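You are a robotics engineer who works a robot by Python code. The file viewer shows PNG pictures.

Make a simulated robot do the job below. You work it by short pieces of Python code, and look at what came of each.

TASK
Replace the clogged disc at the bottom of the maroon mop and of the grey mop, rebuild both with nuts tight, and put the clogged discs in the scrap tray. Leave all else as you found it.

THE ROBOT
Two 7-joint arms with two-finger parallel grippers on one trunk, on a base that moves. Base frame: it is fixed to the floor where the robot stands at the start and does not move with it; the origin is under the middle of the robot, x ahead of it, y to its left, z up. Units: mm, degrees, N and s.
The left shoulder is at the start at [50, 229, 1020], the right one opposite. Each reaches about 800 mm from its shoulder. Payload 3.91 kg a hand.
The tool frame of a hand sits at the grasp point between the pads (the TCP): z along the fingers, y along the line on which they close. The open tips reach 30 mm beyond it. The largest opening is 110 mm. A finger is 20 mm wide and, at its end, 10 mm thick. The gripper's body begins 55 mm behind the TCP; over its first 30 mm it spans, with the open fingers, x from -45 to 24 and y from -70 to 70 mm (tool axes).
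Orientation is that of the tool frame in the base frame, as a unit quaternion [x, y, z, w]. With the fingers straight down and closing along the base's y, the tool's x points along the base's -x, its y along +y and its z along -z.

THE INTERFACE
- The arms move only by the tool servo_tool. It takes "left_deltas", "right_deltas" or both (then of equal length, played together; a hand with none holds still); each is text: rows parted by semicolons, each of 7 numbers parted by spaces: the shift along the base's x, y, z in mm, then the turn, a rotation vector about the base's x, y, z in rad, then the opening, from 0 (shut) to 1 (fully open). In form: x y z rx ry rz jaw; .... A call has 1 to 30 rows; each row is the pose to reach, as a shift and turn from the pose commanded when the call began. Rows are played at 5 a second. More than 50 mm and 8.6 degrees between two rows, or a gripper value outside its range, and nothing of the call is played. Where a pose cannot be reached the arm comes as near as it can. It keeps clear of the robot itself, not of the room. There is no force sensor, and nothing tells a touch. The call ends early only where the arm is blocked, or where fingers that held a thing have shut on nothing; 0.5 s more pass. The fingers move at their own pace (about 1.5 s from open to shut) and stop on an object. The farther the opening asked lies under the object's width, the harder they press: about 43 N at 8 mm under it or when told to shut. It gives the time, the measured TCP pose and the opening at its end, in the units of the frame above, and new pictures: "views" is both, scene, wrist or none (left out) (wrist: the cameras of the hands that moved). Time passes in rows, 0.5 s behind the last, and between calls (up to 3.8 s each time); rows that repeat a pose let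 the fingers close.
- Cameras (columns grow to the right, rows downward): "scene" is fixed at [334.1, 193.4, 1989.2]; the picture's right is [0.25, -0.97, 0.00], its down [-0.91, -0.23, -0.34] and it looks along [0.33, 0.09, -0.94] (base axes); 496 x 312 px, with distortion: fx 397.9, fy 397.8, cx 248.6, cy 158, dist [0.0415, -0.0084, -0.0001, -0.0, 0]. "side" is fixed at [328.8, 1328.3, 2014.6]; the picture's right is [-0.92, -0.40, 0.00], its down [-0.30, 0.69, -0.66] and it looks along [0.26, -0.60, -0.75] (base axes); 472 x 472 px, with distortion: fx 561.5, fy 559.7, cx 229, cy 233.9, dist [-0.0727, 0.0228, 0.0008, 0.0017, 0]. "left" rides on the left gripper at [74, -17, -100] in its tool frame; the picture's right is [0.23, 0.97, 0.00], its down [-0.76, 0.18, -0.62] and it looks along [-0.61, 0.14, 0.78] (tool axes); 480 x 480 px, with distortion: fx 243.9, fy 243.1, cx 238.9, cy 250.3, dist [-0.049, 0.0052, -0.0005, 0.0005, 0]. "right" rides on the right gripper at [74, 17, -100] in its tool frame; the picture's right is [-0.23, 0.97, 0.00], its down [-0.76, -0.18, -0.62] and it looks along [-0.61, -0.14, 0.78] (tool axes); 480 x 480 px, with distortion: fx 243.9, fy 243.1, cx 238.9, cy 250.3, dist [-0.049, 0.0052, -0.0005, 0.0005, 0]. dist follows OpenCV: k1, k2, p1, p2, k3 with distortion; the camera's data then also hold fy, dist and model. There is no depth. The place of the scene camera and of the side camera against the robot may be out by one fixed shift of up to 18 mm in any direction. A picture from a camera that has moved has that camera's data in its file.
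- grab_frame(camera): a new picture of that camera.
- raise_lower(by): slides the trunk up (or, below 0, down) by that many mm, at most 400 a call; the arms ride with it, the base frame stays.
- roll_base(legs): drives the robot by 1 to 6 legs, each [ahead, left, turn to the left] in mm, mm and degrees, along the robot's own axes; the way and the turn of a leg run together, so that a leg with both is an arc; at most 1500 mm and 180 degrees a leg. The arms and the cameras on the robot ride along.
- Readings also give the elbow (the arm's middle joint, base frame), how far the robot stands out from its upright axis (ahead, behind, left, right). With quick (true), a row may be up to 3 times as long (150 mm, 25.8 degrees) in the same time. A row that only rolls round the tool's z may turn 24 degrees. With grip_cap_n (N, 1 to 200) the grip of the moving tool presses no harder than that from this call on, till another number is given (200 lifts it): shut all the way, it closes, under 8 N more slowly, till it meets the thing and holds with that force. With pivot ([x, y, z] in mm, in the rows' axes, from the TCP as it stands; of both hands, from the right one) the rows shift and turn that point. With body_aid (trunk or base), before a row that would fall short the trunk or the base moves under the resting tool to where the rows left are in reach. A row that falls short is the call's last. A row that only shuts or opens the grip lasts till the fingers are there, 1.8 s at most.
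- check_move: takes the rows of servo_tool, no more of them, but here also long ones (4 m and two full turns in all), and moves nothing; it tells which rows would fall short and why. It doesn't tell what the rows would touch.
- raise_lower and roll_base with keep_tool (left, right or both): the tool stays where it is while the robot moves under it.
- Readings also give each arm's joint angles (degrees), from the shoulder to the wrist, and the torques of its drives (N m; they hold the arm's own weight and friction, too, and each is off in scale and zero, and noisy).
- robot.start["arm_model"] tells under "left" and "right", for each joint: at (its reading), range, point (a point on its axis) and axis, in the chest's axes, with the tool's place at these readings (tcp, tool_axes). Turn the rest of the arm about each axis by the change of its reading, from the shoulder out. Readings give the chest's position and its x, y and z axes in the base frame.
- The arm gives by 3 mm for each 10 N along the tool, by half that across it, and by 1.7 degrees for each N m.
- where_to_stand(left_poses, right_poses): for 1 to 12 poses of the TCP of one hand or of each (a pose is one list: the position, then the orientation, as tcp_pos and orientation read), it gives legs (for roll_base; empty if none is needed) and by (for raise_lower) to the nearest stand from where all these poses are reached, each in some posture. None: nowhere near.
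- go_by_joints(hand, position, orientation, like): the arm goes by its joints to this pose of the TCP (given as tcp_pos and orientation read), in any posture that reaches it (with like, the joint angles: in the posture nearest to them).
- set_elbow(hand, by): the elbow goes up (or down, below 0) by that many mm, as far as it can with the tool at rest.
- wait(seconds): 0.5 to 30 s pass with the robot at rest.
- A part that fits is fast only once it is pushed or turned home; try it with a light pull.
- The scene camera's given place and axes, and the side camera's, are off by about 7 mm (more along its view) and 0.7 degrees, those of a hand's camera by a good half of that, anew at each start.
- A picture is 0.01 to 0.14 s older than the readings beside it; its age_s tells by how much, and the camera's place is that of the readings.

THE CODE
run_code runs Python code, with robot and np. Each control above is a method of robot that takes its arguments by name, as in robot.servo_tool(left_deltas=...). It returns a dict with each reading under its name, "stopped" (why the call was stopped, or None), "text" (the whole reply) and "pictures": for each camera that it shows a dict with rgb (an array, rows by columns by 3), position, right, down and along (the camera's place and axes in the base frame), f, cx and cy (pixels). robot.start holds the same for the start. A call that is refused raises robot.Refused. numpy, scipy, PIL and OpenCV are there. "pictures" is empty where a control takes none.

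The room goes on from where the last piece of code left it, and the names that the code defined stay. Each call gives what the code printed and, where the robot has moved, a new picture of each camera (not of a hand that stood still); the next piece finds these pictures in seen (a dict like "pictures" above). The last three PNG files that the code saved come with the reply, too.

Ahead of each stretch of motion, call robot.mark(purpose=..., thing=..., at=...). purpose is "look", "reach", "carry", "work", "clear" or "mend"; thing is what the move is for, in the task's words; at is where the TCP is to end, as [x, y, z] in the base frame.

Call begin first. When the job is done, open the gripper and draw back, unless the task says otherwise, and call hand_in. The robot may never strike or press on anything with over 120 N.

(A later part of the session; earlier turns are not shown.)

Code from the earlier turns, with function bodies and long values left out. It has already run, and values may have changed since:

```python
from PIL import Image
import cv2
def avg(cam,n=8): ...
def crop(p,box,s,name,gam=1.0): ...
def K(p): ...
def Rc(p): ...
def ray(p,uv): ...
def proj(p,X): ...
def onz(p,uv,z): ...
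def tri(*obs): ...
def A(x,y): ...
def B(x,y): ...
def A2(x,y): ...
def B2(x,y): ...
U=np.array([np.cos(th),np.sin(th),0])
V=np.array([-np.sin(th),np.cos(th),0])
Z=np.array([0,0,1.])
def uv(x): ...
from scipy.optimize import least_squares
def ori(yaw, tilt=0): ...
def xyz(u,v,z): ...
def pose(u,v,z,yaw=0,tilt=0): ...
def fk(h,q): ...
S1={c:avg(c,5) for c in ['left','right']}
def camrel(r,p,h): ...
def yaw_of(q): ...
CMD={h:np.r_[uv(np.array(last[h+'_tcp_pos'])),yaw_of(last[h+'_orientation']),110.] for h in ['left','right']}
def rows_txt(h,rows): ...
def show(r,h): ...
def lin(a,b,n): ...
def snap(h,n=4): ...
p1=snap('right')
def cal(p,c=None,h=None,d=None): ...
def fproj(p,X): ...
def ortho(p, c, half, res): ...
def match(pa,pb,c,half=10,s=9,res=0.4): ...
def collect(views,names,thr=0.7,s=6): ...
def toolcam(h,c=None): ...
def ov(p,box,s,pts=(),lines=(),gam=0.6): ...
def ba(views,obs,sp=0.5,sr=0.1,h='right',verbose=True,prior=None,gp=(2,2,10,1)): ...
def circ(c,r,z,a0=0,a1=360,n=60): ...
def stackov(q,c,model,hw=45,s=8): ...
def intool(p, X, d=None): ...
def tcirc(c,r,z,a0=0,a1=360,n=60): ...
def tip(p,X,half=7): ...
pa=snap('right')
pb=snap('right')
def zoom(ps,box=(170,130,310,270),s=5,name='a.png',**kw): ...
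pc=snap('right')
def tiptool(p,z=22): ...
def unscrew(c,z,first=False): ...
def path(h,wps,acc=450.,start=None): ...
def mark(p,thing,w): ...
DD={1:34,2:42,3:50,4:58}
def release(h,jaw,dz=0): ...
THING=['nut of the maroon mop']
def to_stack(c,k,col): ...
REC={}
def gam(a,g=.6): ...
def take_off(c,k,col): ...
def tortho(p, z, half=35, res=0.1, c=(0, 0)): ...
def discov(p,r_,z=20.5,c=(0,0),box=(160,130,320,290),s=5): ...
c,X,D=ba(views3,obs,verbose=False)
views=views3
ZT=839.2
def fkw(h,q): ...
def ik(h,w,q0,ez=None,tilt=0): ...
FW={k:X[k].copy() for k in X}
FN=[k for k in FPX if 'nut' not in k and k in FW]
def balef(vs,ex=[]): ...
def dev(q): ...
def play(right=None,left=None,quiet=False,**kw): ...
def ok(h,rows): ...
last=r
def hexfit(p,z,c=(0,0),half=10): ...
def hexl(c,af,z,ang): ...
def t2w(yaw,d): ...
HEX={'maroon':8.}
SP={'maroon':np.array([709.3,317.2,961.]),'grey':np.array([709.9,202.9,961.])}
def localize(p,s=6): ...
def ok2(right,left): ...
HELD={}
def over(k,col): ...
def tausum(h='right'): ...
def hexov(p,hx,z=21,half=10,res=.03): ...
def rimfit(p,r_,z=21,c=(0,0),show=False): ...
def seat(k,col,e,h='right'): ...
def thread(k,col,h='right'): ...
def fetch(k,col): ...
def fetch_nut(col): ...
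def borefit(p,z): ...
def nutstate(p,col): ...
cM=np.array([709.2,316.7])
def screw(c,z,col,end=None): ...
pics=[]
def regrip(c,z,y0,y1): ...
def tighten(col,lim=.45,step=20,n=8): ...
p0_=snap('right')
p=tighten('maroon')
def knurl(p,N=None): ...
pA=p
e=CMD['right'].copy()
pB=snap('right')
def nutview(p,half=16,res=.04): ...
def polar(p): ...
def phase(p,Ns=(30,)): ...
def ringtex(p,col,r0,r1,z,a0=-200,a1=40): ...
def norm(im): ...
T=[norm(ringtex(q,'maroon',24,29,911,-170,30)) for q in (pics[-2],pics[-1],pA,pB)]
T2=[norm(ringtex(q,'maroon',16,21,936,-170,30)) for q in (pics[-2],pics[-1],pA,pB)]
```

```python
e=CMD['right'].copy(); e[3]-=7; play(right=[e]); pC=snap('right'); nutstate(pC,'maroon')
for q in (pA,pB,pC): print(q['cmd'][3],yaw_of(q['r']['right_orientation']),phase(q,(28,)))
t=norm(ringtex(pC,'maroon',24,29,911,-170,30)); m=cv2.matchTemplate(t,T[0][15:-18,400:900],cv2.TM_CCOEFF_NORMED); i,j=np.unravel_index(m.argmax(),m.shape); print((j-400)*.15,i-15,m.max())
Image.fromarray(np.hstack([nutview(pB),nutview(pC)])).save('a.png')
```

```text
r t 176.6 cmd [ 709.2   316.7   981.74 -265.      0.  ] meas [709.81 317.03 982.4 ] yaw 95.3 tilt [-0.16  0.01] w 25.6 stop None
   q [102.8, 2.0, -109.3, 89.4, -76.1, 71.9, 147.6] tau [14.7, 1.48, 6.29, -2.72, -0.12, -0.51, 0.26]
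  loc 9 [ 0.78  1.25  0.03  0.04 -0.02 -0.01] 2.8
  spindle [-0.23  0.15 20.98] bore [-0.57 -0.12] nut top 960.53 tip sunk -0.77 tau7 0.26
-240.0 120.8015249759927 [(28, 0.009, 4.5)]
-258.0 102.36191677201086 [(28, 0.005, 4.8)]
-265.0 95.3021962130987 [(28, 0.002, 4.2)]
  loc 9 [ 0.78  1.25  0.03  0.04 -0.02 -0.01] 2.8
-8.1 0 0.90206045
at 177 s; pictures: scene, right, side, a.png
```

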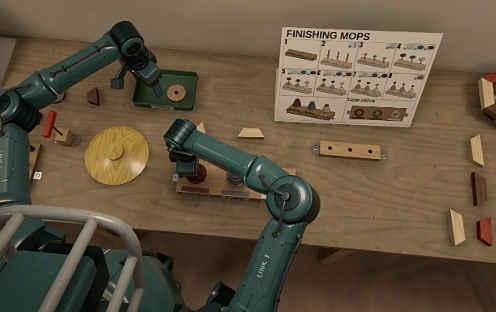

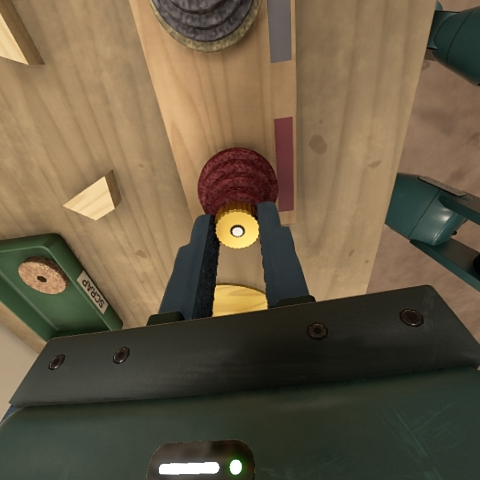

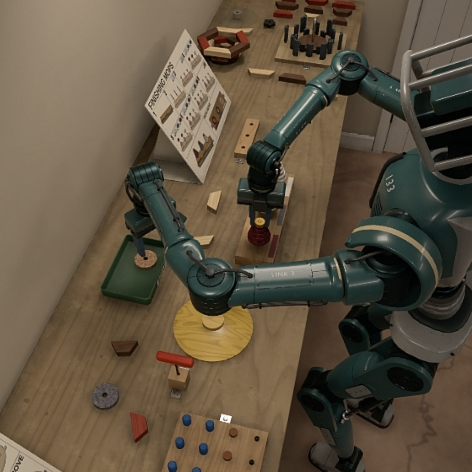

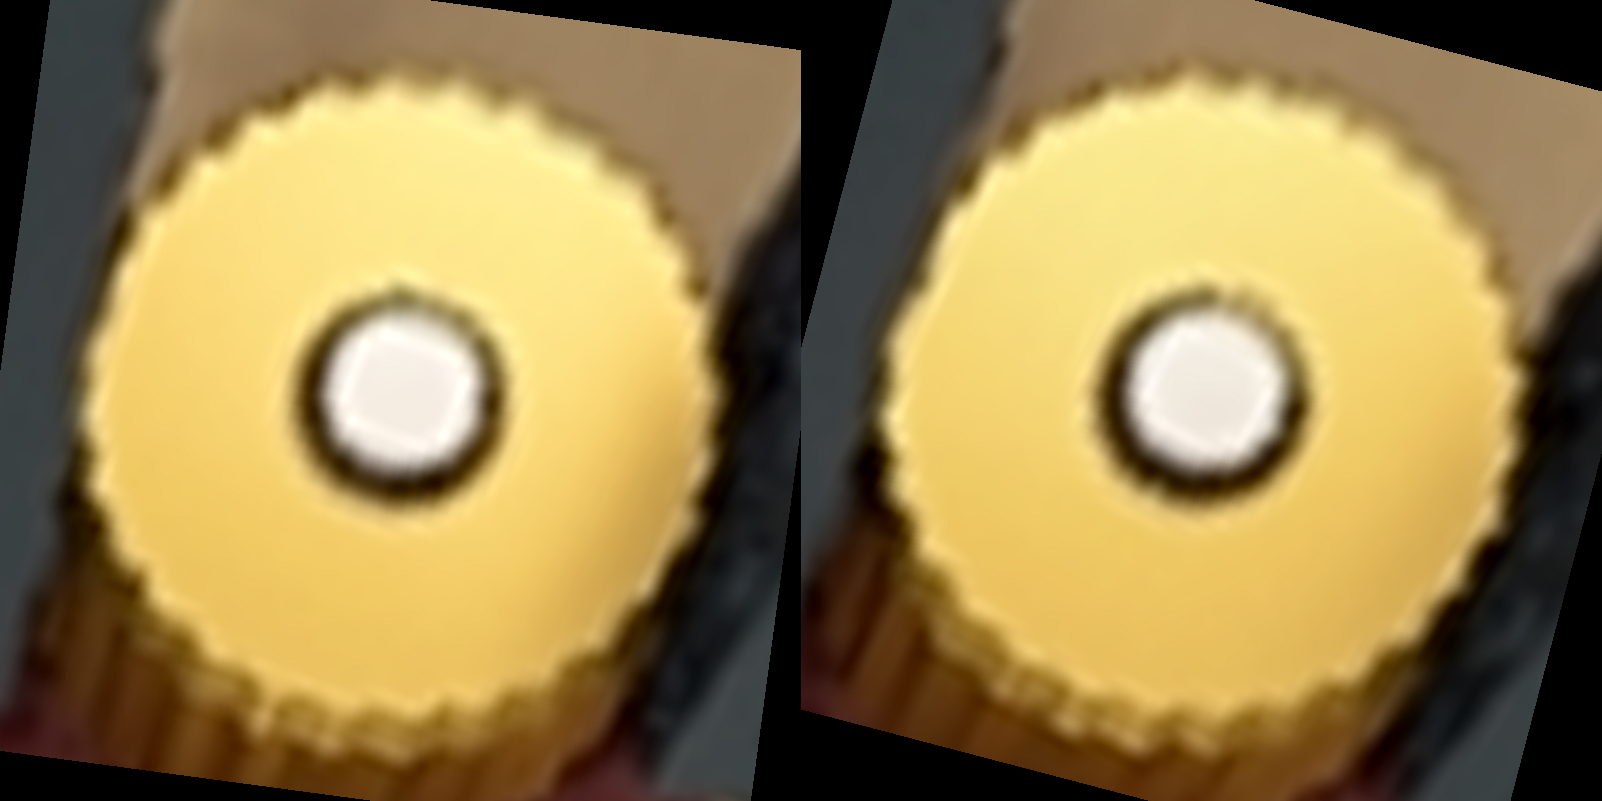

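```python
# feature map with several references
REF={}
Q1=cal(p1,d=D[1]); Q0=cal(views[0],d=D[0])
for k in FN:
    if k not in ('s4',): REF[k]=(Q1,FW[k].copy())
for k,(u_,v_) in {'g1':(664.3,242.4),'g2':(675.6,163.5),'g3':(664.5,163.5),'m3':(675.6,278),'m4':(664.3,278),'w1':(676,128),'w2':(665,128),'w3':(676,49),'w4':(665,49)}.items(): REF[k]=(Q0,np.array([u_,v_,875.3]))
def localize(p,s=6,v=False):
    obs=[]; q=cal(p)
    for k,(ref,X_) in REF.items():
        m_=match(ref,q,X_,s=s,half=8)
        if m_ and m_[1]>.8 and m_[2]>0.008: obs.append((X_,fproj(q,xyz(*m_[0])),k))
    def res(d):
        q=cal(p,d=d); return np.r_[np.concatenate([(fproj(q,xyz(*X_))-px)/0.25 for X_,px,k in obs]+[[]]),d[:3]/.7,d[3:]/.1]
    s_=least_squares(res,np.zeros(6),loss='soft_l1'); print('  loc',len(obs),s_.x,round(s_.cost,1))
    if v: print({o[2]:np.round(s_.fun[2*i:2*i+2]*.25,2).tolist() for i,o in enumerate(obs)})
    return s_.x
print(intool(HELD['p2'],SP['maroon'],localize(HELD['p2'],v=True)))
print(ik('right',np.array([709.9,202.9,983,-288]),np.array(last['right_joint angles'])))
release('right',38,.5)
THING[0]='nut of the grey mop'; cG=np.array([709.7,202.5]); mark('reach',THING[0],[*cG,982.5])
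rows=path('right',[([*cM,1012,-265,40],100,14),([*cG,1012,-287,44],180,14),([*cG,982.5,-288,42],80,0)]); ok('right',rows)
play(right=rows); p=snap('right'); print(intool(p,SP['grey'],localize(p,v=True)),tiptool(p,21.5),borefit(p,22))
```

```text
loc 12 [-0.03  0.74 -0.08  0.11  0.01  0.03] 6.6
{'BL': [0.17, 0.08], 'FL': [-0.34, -0.15], 'lab1': [0.12, 0.55], 'lab2': [0.12, -0.04], 'lab3': [-0.18, -0.34], 's3': [0.04, -0.1], 'spot1': [-0.07, 0.07], 'g1': [-0.47, 0.09], 'g2': [0.13, -0.0], 'g3': [0.03, -0.08], 'm3': [0.15, -0.07], 'm4': [0.08, 0.14]}
[ 1.03 -0.21 18.54]
(array([ 105.39,   18.45, -114.15,   96.02,  -76.64,   69.96,  160.15]), np.float64(3.162746826090152e-05))
r t 179.4 cmd [ 709.7  202.5  982.5 -288.    42. ] meas [708.95 202.23 983.4 ] yaw 72.2 tilt [-0.1  -0.06] w 43.5 stop None
   q [105.8, 18.4, -114.5, 96.0, -76.2, 69.8, 159.7] tau [14.03, 1.15, 5.77, -1.55, 0.14, -0.21, 0.11]
  loc 14 [ 0.2   0.26  0.04 -0.1  -0.03 -0.03] 15.7
{'lab2': [-0.02, 0.1], 's5': [0.02, -0.03], 's6': [-0.93, -1.99], 'spot1': [-0.26, -0.08], 'spot2': [-0.06, -0.04], 'spot3': [0.23, 0.04], 'spot4': [0.34, 0.16], 'spot6': [0.03, -0.26], 'g1': [-0.21, 0.11], 'g2': [0.14, -0.07], 'g3': [0.2, 0.39], 'm4': [0.07, 0.35], 'w1': [-0.2, -0.06], 'w2': [0.06, -0.1]}
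[ 0.66  0.19 21.82] ([0.81, 0.35, 21.5], 6.06) [ 0.95  0.35 12.69  7.57]
at 179 s; pictures: scene, right, side
```

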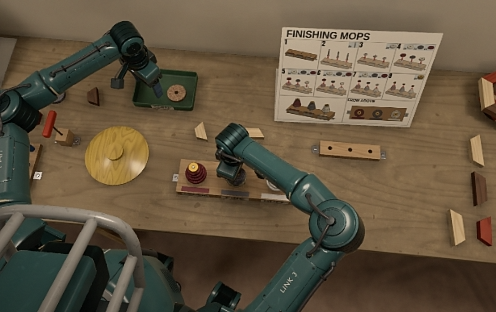

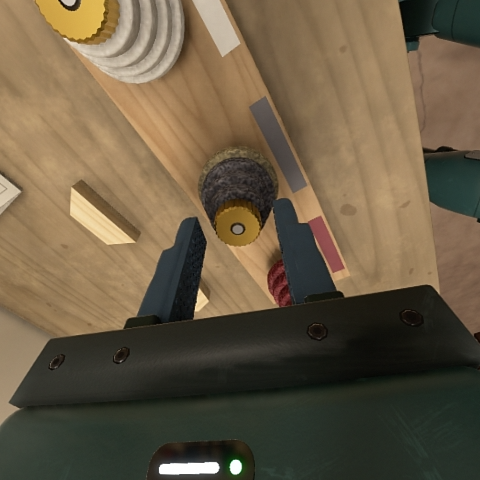

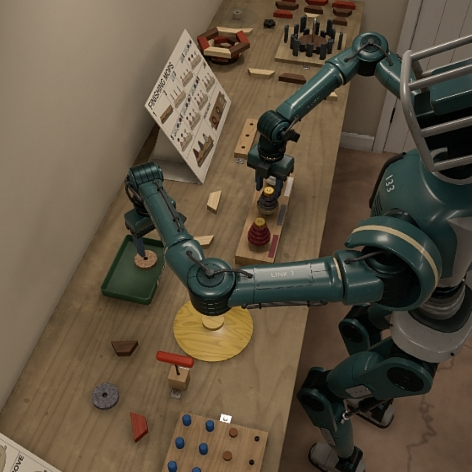

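```python
REF.pop('s6')
Y0,Y1=-288,40
cG=cG+t2w(Y0,[.5,.2])
mark('work',THING[0],[*cG,984])
g=np.array([*cG,982.5,Y0,0.]); e=g.copy(); e[3]+=8
play(right=[np.r_[g[:4],36],g,e]); ga=snap('right'); nutstate(ga,'grey')
e2=e.copy(); e2[3]=Y1; e2[2]+=1.2
play(right=lin(e,e2,14)); gb=snap('right'); nutstate(gb,'grey')
zoom([ga,gb])
```

```text
r t 180.9 cmd [ 709.36  202.09  982.5  -280.      0.  ] meas [708.55 202.29 983.3 ] yaw 79.8 tilt [ 0.07 -0.09] w 26.0 stop None
   q [105.3, 18.6, -114.0, 96.2, -76.8, 70.2, 152.5] tau [13.95, -0.05, 6.02, -2.36, -0.1, -0.23, -0.11]
  loc 14 [ 0.49  1.21 -0.39  0.03 -0.01 -0.02] 9.2
  spindle [ 0.34 -0.2  21.5 ] bore [ 0.74 -0.1 ] nut top 959.86 tip sunk -0.83 tau7 -0.11
r t 184.1 cmd [709.36 202.09 983.7   40.     0.  ] meas [710.92 203.12 983.9 ] yaw 39.9 tilt [-0.05 -0.25] w 26.0 stop None
   q [95.5, 21.5, -101.4, 96.1, -85.9, 80.4, -166.2] tau [14.0, 0.04, 6.64, -0.41, 0.1, -0.11, 0.01]
  loc 12 [ 0.47  0.1   0.16 -0.05 -0.09 -0.09] 8.3
  spindle [ 0.33 -0.19 22.79] bore [ 0.75 -0.07] nut top 961.11 tip sunk 0.13 tau7 0.01
at 184 s; pictures: scene, right, side, a.png
```

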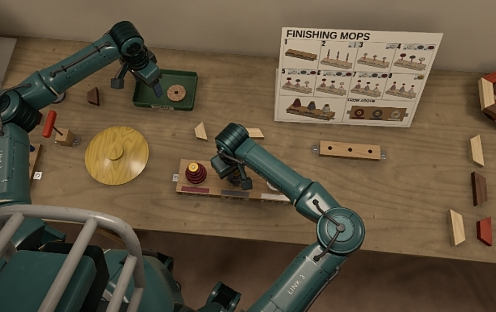

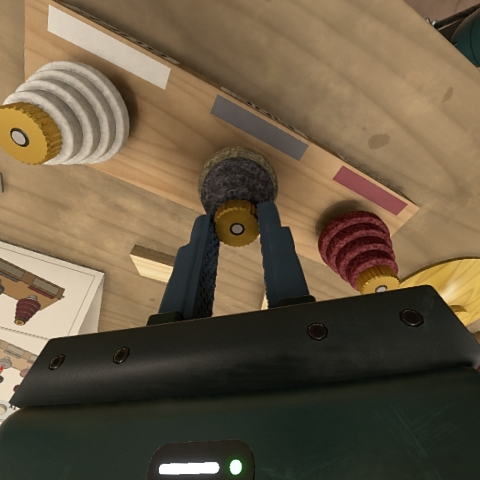

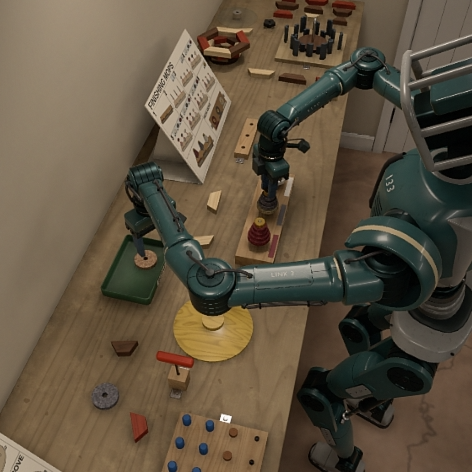

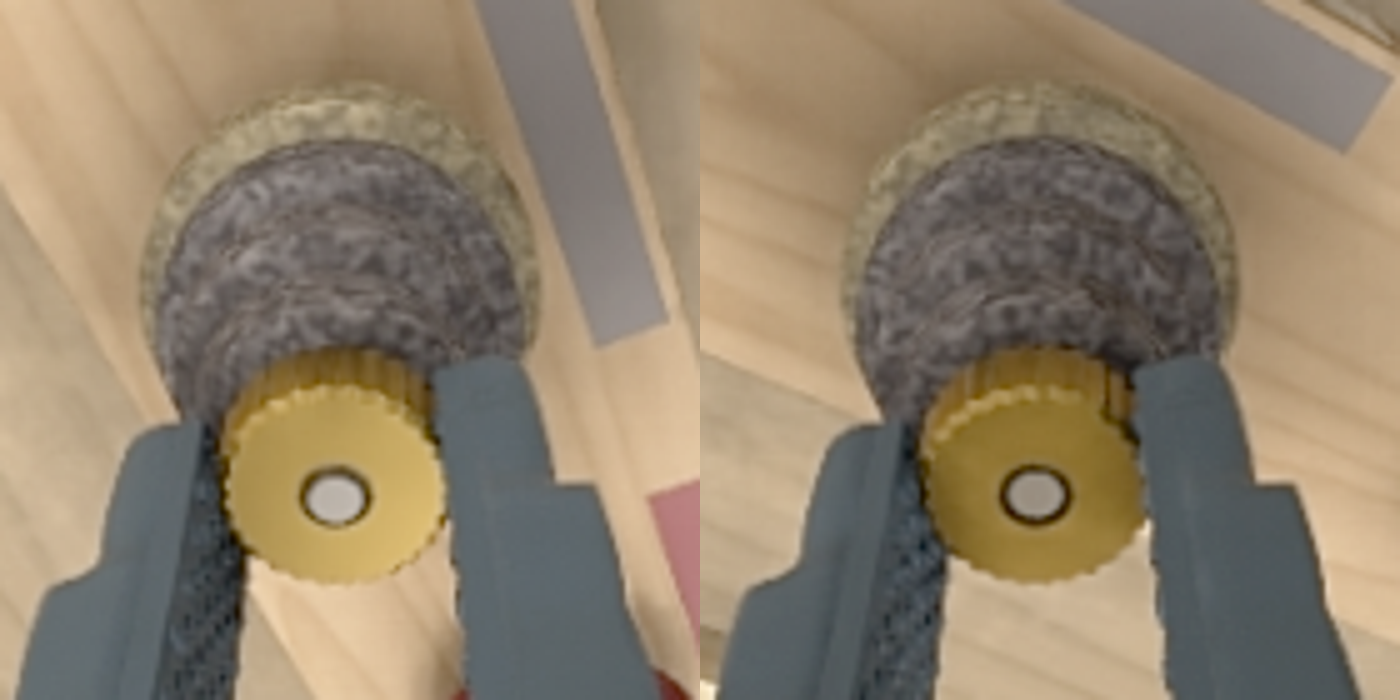

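```python
Y0,Y1=-290,38
def unscrew2(c,z,pull,col):
    s=CMD['right'].copy(); o=s.copy(); o[4]=36
    g=np.array([c[0],c[1],z,Y0,36.]); g2=g.copy(); g2[4]=0; e=g2.copy(); e[3]=Y1; e[2]+=1.15
    rows=lin(g2,e,14)
    for i,w in enumerate(rows): w[2]+=pull*max(0,i-3)/10
    play(right=[o]+lin(o,g,14)+[g2]+rows); b=snap('right',3); nutstate(b,col); return b
pics=[unscrew2(cG,982.4+1.14*n,2.4 if n==4 else 0,'grey') for n in (1,2,3,4)]
zoom(pics,(180,135,300,265),4)
```

```text
r t 191.4 cmd [709.36 202.09 984.69  38.     0.  ] meas [710.25 202.72 984.2 ] yaw 38.1 tilt [-0.05 -0.25] w 25.9 stop None
   q [95.1, 21.6, -100.8, 96.1, -86.3, 80.8, -164.3] tau [14.04, -0.03, 6.32, -1.19, 0.25, -0.25, 0.01]
  loc 12 [-0.23  0.1   0.29 -0.03 -0.03 -0.18] 9.3
  spindle [ 0.35 -0.21 23.87] bore [ 0.49 -0.12] nut top 962.64 tip sunk 1.16 tau7 0.01
r t 198.6 cmd [709.36 202.09 985.83  38.     0.  ] meas [709.34 202.16 986.5 ] yaw 38.0 tilt [-0.11 -0.03] w 25.3 stop None
   q [95.7, 21.6, -101.2, 96.0, -85.6, 80.5, -164.4] tau [14.38, 0.85, 6.83, -0.68, 0.29, -0.34, -0.03]
  loc 12 [-0.14  1.58  0.22 -0.02 -0.04 -0.12] 10.0
  spindle [ 0.46  0.   24.88] bore [ 0.81 -0.1 ] nut top 963.32 tip sunk 2.00 tau7 -0.03
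r t 206.1 cmd [709.36 202.09 986.97  38.     0.  ] meas [709.66 201.6  988.4 ] yaw 38.2 tilt [0. 0.] w 25.0 stop None
   q [95.3, 21.8, -100.6, 96.3, -86.1, 80.9, -164.6] tau [13.75, 0.3, 6.56, -1.02, 0.22, -0.2, 0.02]
  loc 12 [-1.18  0.41 -0.64 -0.07  0.   -0.45] 12.5
  spindle [ 0.17 -0.11 26.2 ] bore [ 0.45 -0.08] nut top 964.74 tip sunk -0.43 tau7 0.02
r t 213.4 cmd [709.36 202.09 990.51  38.     0.  ] meas [709.36 202.87 989.9 ] yaw 38.0 tilt [0.11 0.03] w 24.9 stop None
   q [95.2, 21.9, -99.9, 96.3, -86.1, 81.7, -164.4] tau [14.29, 1.0, 6.5, -0.77, 0.23, -0.27, 0.04]
  loc 12 [-0.04  0.14 -0.42 -0.07 -0.04 -0.16] 9.3
  spindle [ 0.26  0.14 29.6 ] bore [0.92 0.09] nut top 967.53 tip sunk -0.83 tau7 0.04
at 213 s; pictures: scene, right, side, a.png
```

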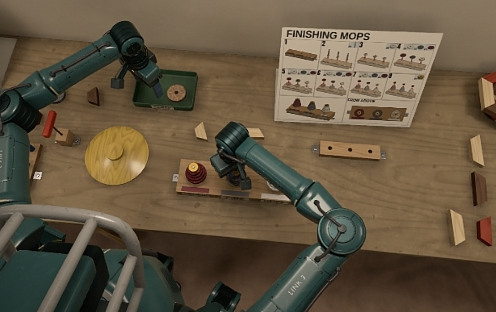

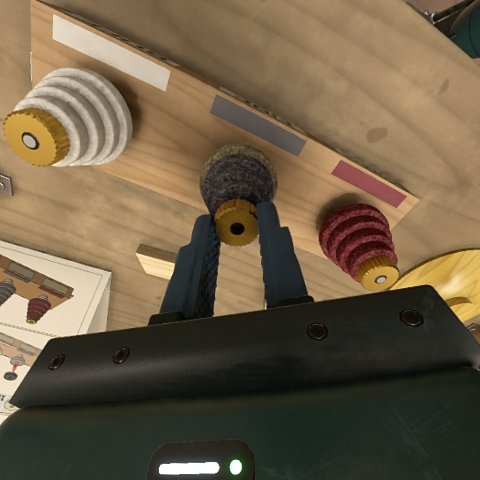

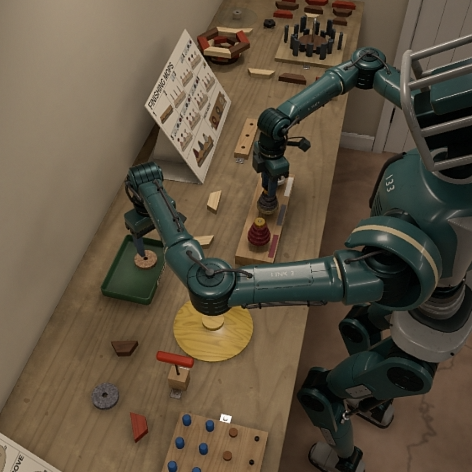

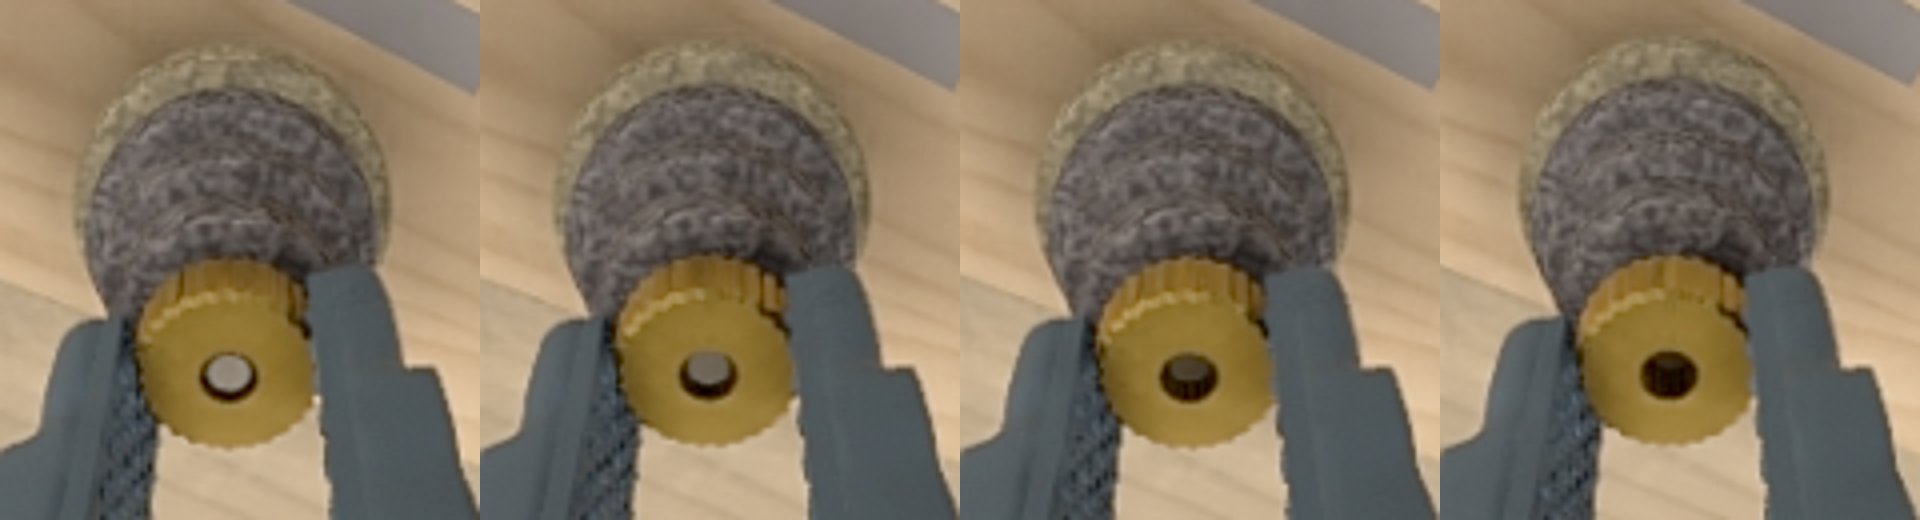

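```python
SP['grey']=np.array([709.9,202.9,960.5])
PARK={'nut':(607,288),1:(607,224),2:(607,156),3:(607,80)}
DZ={1:969.3,2:956.8,3:944.3,4:932}
u_,v_=PARK['nut']
mark('carry',THING[0],[u_,v_,872])
rows=path('right',[([*cG,1002,38,0],40,0),([*cG,1018,38,0],100,12),([u_+8,v_-9,1008,22,0],200,45),([u_,v_,ZT+75,0,0],200,15),([u_,v_,880,0,0],100,0),([u_,v_,871.6,0,0],30,0)]); ok('right',rows)
play(right=rows); a=snap('right')
release('right',38,1)
cG2=np.array([709.3,202.3])
p=to_stack(cG2,1,'grey'); print(intool(p,SP['grey'],localize(p)))
Image.fromarray(np.hstack([discov(a,13,22),discov(p,17,21)])).save('a.png')
```

```text
r t 216.2 cmd [607.  288.  871.6   0.    0. ] meas [608.41 288.   872.4 ] yaw -0.2 tilt [-0.14 -0.33] w 24.9 stop None
   q [85.7, 12.8, -112.0, 110.4, -102.5, 70.5, -99.3] tau [10.53, -0.86, 4.08, 0.01, 0.08, -0.4, 0.1]
r t 219.9 cmd [709.3 202.3 969.3   0.   48. ] meas [709.54 201.52 969.3 ] yaw -0.1 tilt [-0.01 -0.11] w 48.4 stop None
   q [94.8, 21.4, -102.5, 96.0, -86.7, 78.8, -126.1] tau [14.24, -0.03, 6.06, -0.46, 0.15, -0.23, 0.07]
  loc 15 [ 1.05 -0.57 -1.31 -0.05  0.03 -0.06] 12.6
[ 0.36 -0.89  9.72]
at 220 s; pictures: scene, right, side, a.png
```

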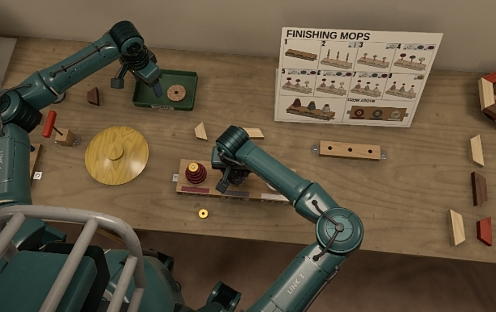

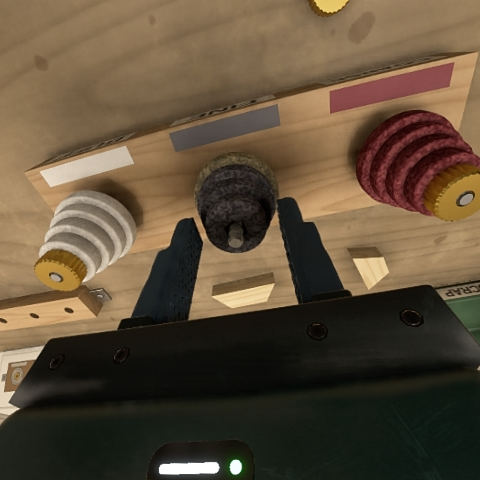

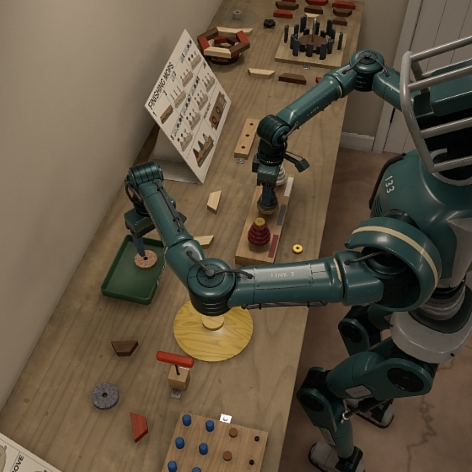

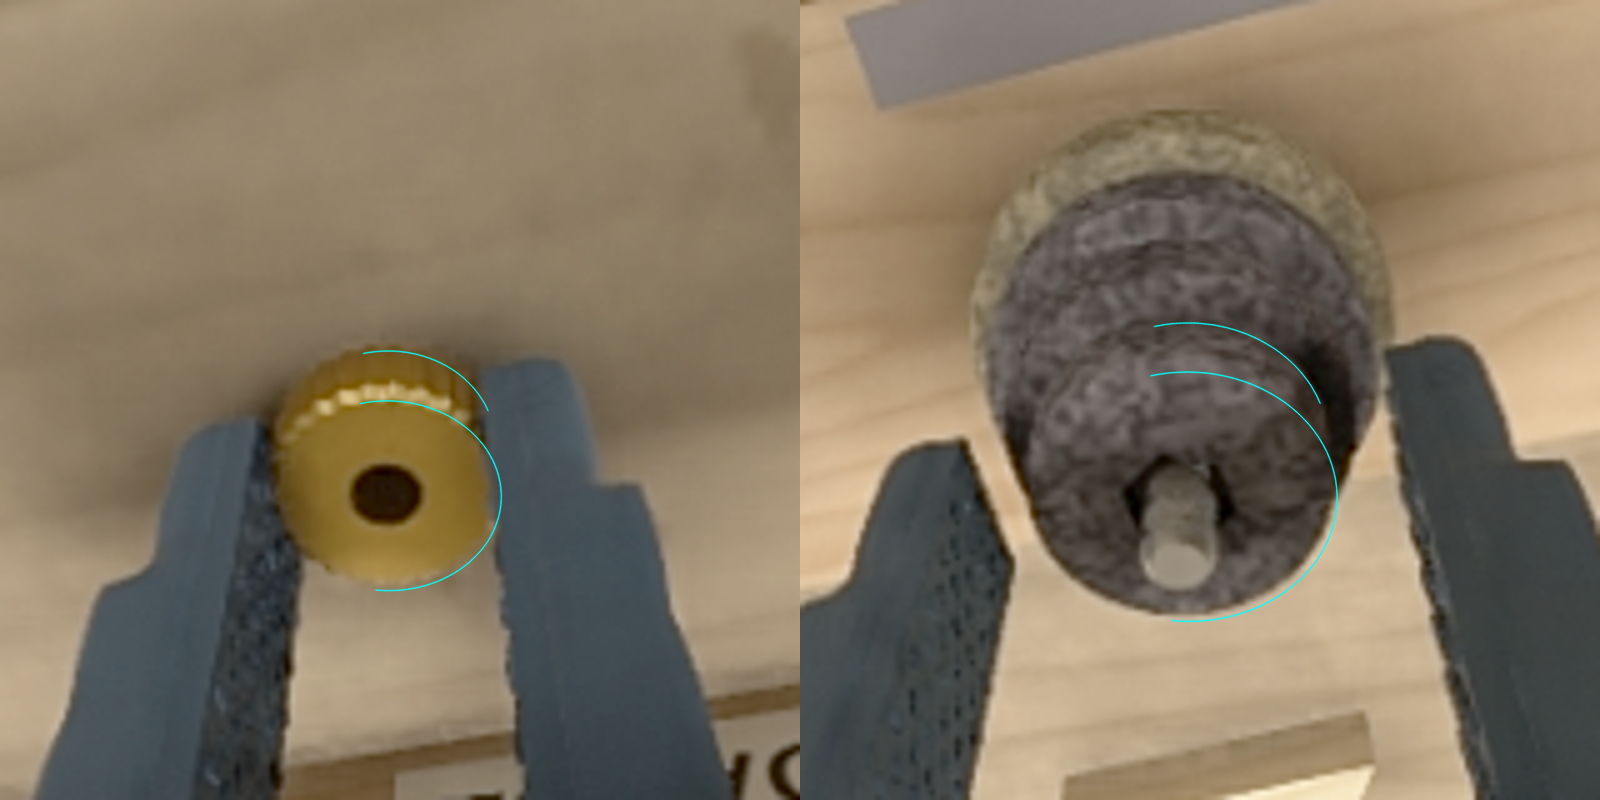

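```python
def take_off(c,k,col):
    s=CMD['right'].copy(); s[4]=0
    play(right=[s],quiet=True); REC[col,k,'on']=snap('right')
    assert abs(last['right_width']-DD[k])<3.5
    u_,v_=PARK[k]; d=np.array(c)-[u_,v_]
    mark('carry',THING[0],[u_,v_,872])
    play(right=path('right',[([*s[:2],995,0,0],55,0),([*s[:2],1018,0,0],110,14),([u_+.1*d[0],v_+.2*d[1],1010,0,0],200,45),([u_,v_,ZT+75,0,0],200,15),([u_,v_,880,0,0],110,0),([u_,v_,871.7,0,0],30,0)]))
    REC[col,k,'down']=snap('right'); print(hexfit(REC[col,k,'down'],21.3),rimfit(REC[col,k,'down'],DD[k]/2,21.3).ravel())
    assert abs(last['right_width']-DD[k])<3.5
for k in (1,2,3):
    if k>1:
        release('right',DD[k-1]+12,1.0)
        p=to_stack(cG2,k,'grey'); e=intool(p,SP['grey'],localize(p)); print(e); assert np.abs(e[:2]).max()<2
    take_off(cG2,k,'grey')
Image.fromarray(np.hstack([gam(tortho(q,z,12,.05)) for q,z in ((REC['grey',3,'on'],-.5),(REC['grey',1,'down'],21.3),(REC['grey',2,'down'],21.3),(REC['grey',3,'down'],21.3))])).save('a.png')
```

```text
r t 223.7 cmd [607.  224.  871.7   0.    0. ] meas [607.06 224.16 872.2 ] yaw -0.1 tilt [-0.01 -0.11] w 34.3 stop None
   q [85.0, 24.9, -111.7, 114.3, -104.8, 70.4, -107.0] tau [11.08, -0.32, 4.3, 0.02, 0.13, -0.39, -0.02]
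[ 0.3  -0.1   5.6  11.38] [ 0.11 -0.11  0.98 -0.39]
r t 227.2 cmd [709.3 202.3 956.8   0.   56. ] meas [711.18 202.87 956.2 ] yaw 0.0 tilt [-0.34  0.03] w 56.5 stop None
   q [91.7, 21.2, -102.1, 95.1, -89.2, 78.5, -126.2] tau [14.31, 0.01, 6.15, -0.83, 0.15, -0.22, 0.07]
  loc 13 [-0.52  1.18 -1.31  0.03  0.06 -0.05] 10.5
[ 0.51 -1.21 -3.92]
r t 231.5 cmd [607.  156.  871.7   0.    0. ] meas [607.8  155.11 872.2 ] yaw 0.0 tilt [-0.23  0.02] w 42.2 stop None
   q [86.3, 36.7, -111.8, 115.7, -103.6, 69.9, -118.0] tau [11.79, 0.31, 5.1, 1.08, 0.16, -0.23, 0.14]
[ 0.48 -0.13  5.93 11.35] [-0.06 -0.07  1.01 -0.21]
r t 234.9 cmd [709.3 202.3 944.3   0.   64. ] meas [710.66 202.15 945.2 ] yaw 0.0 tilt [-0.11  0.01] w 64.8 stop None
   q [92.1, 21.1, -103.3, 95.2, -89.2, 77.3, -126.1] tau [14.17, 0.18, 6.04, -0.54, 0.21, -0.13, 0.02]
  loc 9 [ 0.04  0.75  0.86 -0.   -0.02 -0.07] 5.7
[  0.43  -0.86 -16.28]
r t 239.7 cmd [607.   80.  871.7   0.    0. ] meas [606.82  81.28 872.7 ] yaw 0.0 tilt [0.01 0.11] w 50.1 stop None
   q [85.8, 48.3, -110.6, 113.5, -102.6, 69.5, -132.0] tau [10.15, 1.15, 4.77, 0.46, 0.07, -0.29, 0.05]
[-0.05 -0.16  5.52 11.28] [-0.39  0.04  0.51 -0.35]
at 240 s; pictures: scene, right, side, a.png
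```

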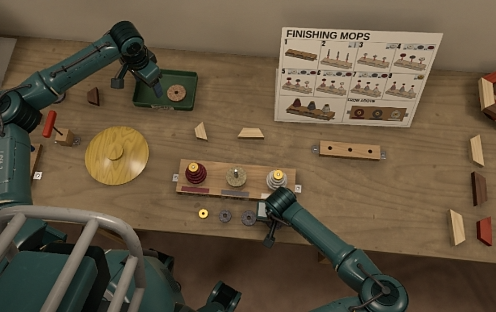

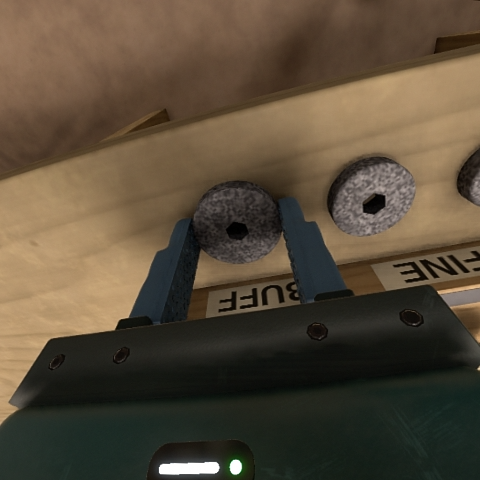

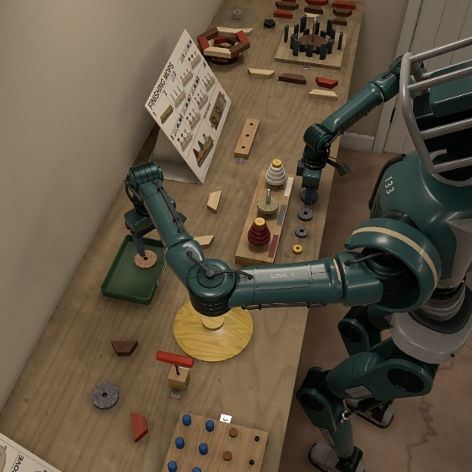

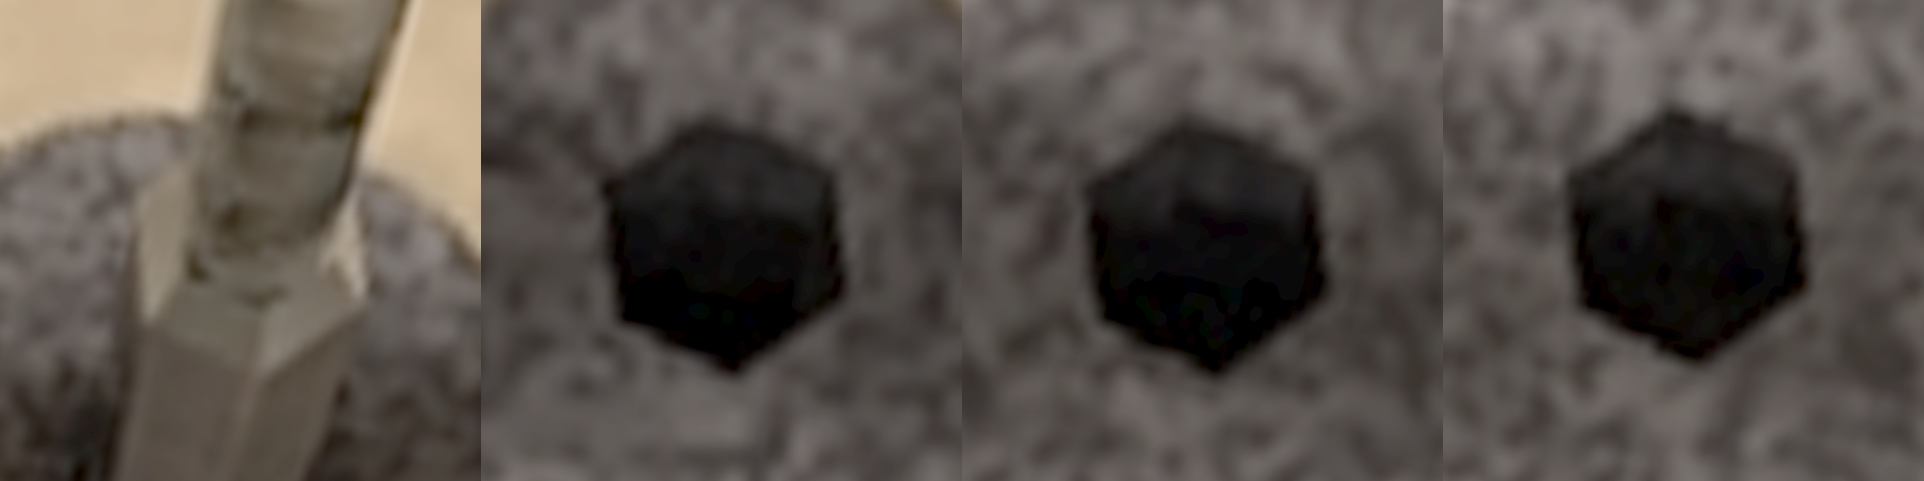

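```python
HEX['grey']=5.8
release('right',62,1)
s=CMD['right'].copy()
rr=path('right',[([*s[:2],925,0,62],120,20),([600,-25,935,-5,64],180,0)])
ll=path('left',[([708.8,202.3,1030,-30,74],220,18),([708.8,202.3,998,-30,74],100,0)])
ok2(rr,ll)
THING[0]='clogged disc of the grey mop'; mark('reach',THING[0],[709,202,932])
play(right=rr,left=ll); b=snap('left'); e=intool(b,SP['grey'],localize(b,v=True)); print(e)
tcl=toolcam('left')
i1=ov(b,(190,125,290,225),8,lines=[fproj(tcl,tcirc(e[:2],3,e[2]+.5)),fproj(tcl,tcirc(e[:2],29,e[2]+50))]); GL=[b]
assert np.abs(e[:2]).max()<3
cl=CMD['left'][:2]+t2w(-30,.5*e[:2])
play(left=path('left',[([*cl,932.5,-30,70],100,0)])); b=snap('left'); e=intool(b,SP['grey'],localize(b,v=True)); print(e); GL.append(b)
i2=ov(b,(180,160,313,293),6,lines=[fproj(tcl,tcirc(e[:2],3,e[2]-.5)),fproj(tcl,tcirc(e[:2],29,e[2]+50))])
Image.fromarray(np.hstack([i1[:798],i2])).save('a.png')
```

```text
r t 243.2 cmd [600. -25. 935.  -5.  64.] meas [599.84 -23.99 935.6 ] yaw -4.9 tilt [ 0.09 -0.24] w 65.4 stop None
   q [93.5, 62.9, -107.9, 109.9, -93.9, 75.5, -147.8] tau [11.25, 0.52, 5.78, 0.0, 0.23, -0.14, 0.05]
l t 243.2 cmd [708.8 202.3 998.  -30.   74. ] meas [709.1 201.9 998.2] yaw -29.9 tilt [-0.11  0.04] w 74.0 stop None
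   q [83.2, 5.6, -83.2, 83.1, 82.5, -95.3, 66.7] tau [18.16, -0.08, 5.54, 1.73, 0.04, 0.12, -0.05]
  loc 17 [ 0.02  1.47 -0.29 -0.13 -0.01  0.17] 14.5
{'FL': [-0.49, -0.98], 'lab1': [0.06, 0.42], 'lab2': [-0.04, -0.09], 'lab3': [0.01, -0.12], 's1': [-0.15, 0.1], 's2': [-0.03, -0.27], 's3': [0.15, 0.18], 's5': [-0.09, 0.01], 'g1': [0.47, -0.01], 'g2': [-0.18, -0.2], 'g3': [0.8, -0.14], 'm3': [0.02, -0.0], 'm4': [0.06, 0.07], 'w1': [-0.09, 0.08], 'w2': [0.11, 0.1], 'w3': [-0.06, 0.18], 'w4': [-0.02, 0.1]}
[-0.23 -0.45 36.75]
l t 244.7 cmd [708.79 202.05 932.5  -30.    70.  ] meas [708.22 202.75 932.1 ] yaw -30.0 tilt [-0.11  0.04] w 70.8 stop None
   q [76.8, 5.5, -87.1, 81.4, 76.9, -89.7, 65.5] tau [17.81, -0.68, 5.39, 2.37, -0.01, 0.1, -0.05]
  loc 11 [-1.39  1.88  0.37 -0.15  0.02  0.03] 12.7
{'lab3': [-0.21, -0.51], 's1': [-0.23, 0.08], 's3': [-0.01, 0.02], 'g1': [0.2, 0.27], 'g2': [-0.37, -0.14], 'g3': [0.97, 0.01], 'm3': [-0.06, -0.2], 'm4': [0.11, -0.07], 'w1': [0.0, 0.0], 'w2': [0.26, 0.16], 'w3': [-0.18, 0.31]}
[ -0.55  -0.5  -29.29]
at 245 s; pictures: scene, right, left, side, a.png
```

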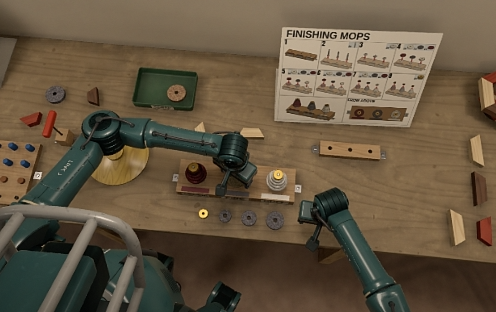

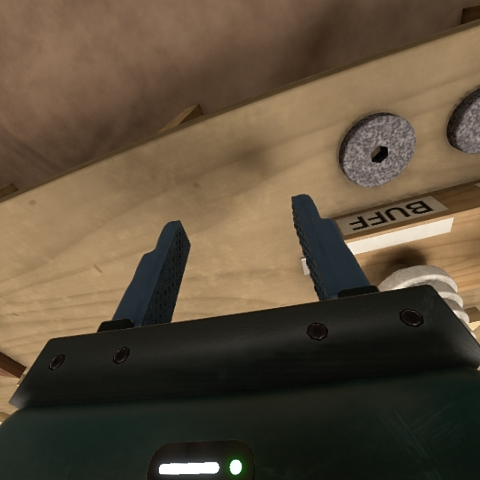

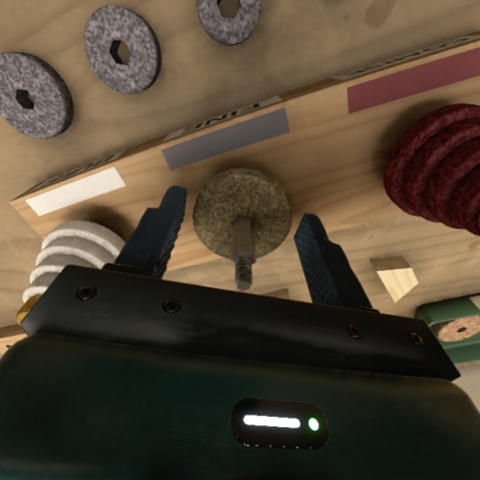

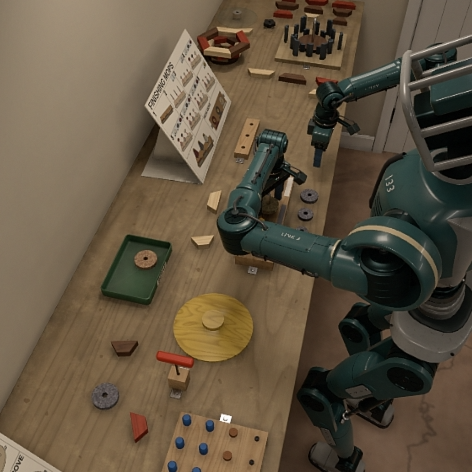

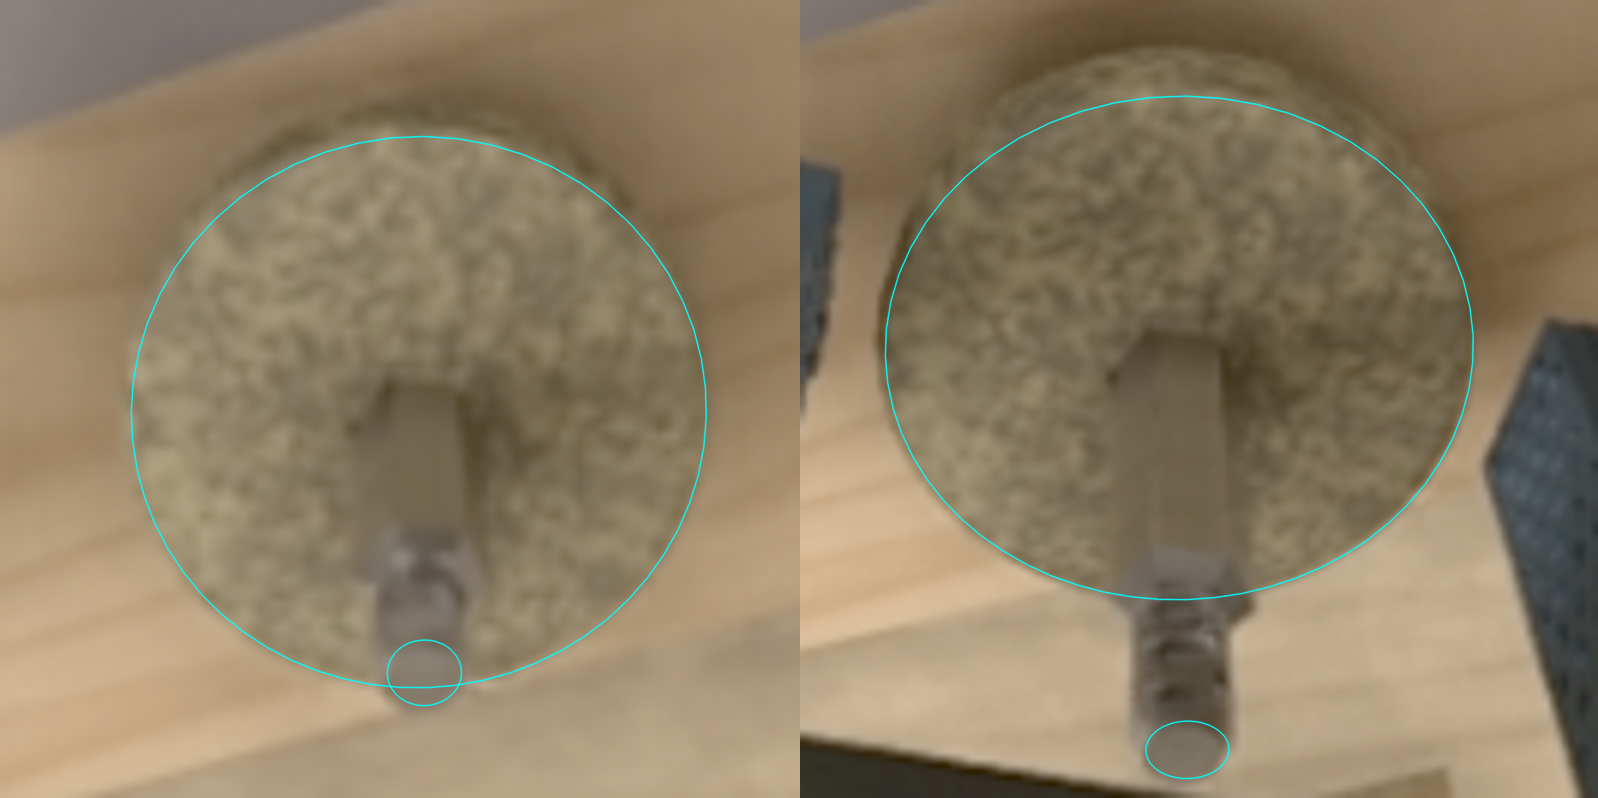

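```python
ng=uv(onz(cal(S1['left']),(200+714/7-.5,70+934/7-.5),851.3)); print(ng)
print('T',[uv(onz(cal(S1['left']),q,955)) for q in ((256,90),(261,171))],'card',uv(onz(cal(S1['left']),(404,193),840)))
s=CMD['left'].copy(); s[4]=0
play(left=[s],quiet=True); b=snap('left'); GL.append(b); e=intool(b,SP['grey'],localize(b)); print(e,last['left_width']); assert abs(last['left_width']-58)<3
mark('carry',THING[0],[992,504,877])
ll=path('left',[([*s[:2],997,-30,0],60,0),([*s[:2],1025,-30,0],120,18),([975,486,990,-44,0],220,45),([992,504,925,-45,0],170,15),([992,504,885,-45,0],100,0),([992,504,876.3,-45,0],30,0)]); ok('left',ll)
play(left=ll); b=snap('left'); GL.append(b); print(hexfit(b,20.7))
```

```text
[947.53 805.95 851.3 ]
T [array([761.37, 735.6 , 955.  ]), array([843.05, 734.83, 955.  ])] card [954.59 990.08 840.  ]
  loc 11 [-1.39  1.88  0.39 -0.16  0.02  0.02] 13.8
[ -0.65  -0.44 -29.47] 58.2
l t 251.0 cmd [992.  504.  876.3 -45.    0. ] meas [992.96 505.31 877.7 ] yaw -44.9 tilt [0.15 0.05] w 58.2 stop None
   q [73.4, 31.0, -80.5, 42.5, 79.7, -80.0, -13.8] tau [18.64, 0.64, 3.62, 0.99, 0.0, 0.19, -0.15]
[-1.31 -0.05 35.94 11.39]
at 251 s; pictures: scene, left, side
```

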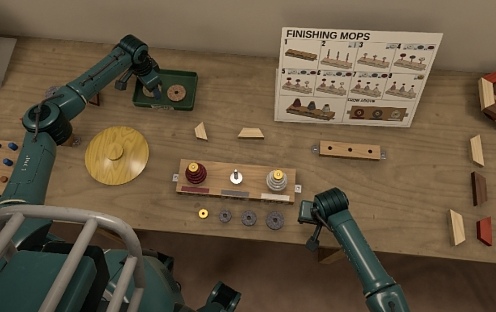

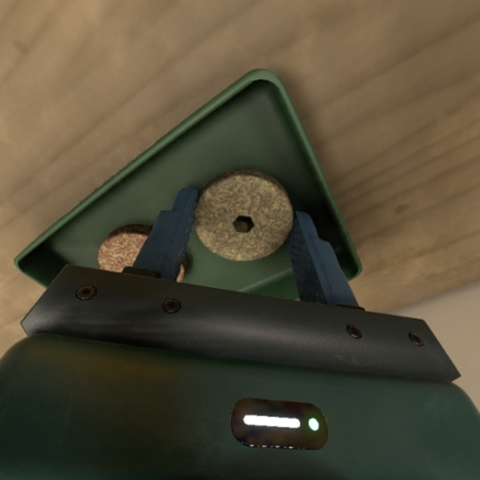

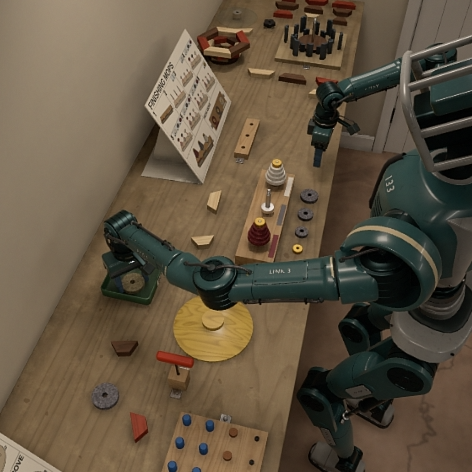

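```python
print(rimfit(b,29,20.7))
release('left',66,1)
s=CMD['left'].copy()
THING[0]='new grey disc'; mark('reach',THING[0],[ng[0],ng[1],872])
ll=path('left',[([*s[:2],945,-45,66],120,25),([ng[0]+3,ng[1]-8,950,-21,78],220,30),([ng[0],ng[1],900,-20,78],120,0)]); ok('left',ll)
play(left=ll); b=snap('left'); b=snap('left')
Image.fromarray(gam(tortho(b,900-851.3,45,.1))).save('a.png'); print(hexfit(b,900-851.3))
```

```text
[[-4.4   0.08]
 [ 3.43  2.05]]
l t 255.0 cmd [947.53 805.95 900.   -20.    78.  ] meas [946.57 806.12 900.6 ] yaw -20.2 tilt [-0.06 -0.22] w 76.1 stop None
   q [68.3, 65.9, -77.4, 51.0, 87.9, -78.9, -15.8] tau [13.46, 3.39, 4.23, 0.61, -0.06, 0.12, -0.03]
[-0.6   0.13 43.55  9.85]
at 255 s; pictures: scene, left, side, a.png
```

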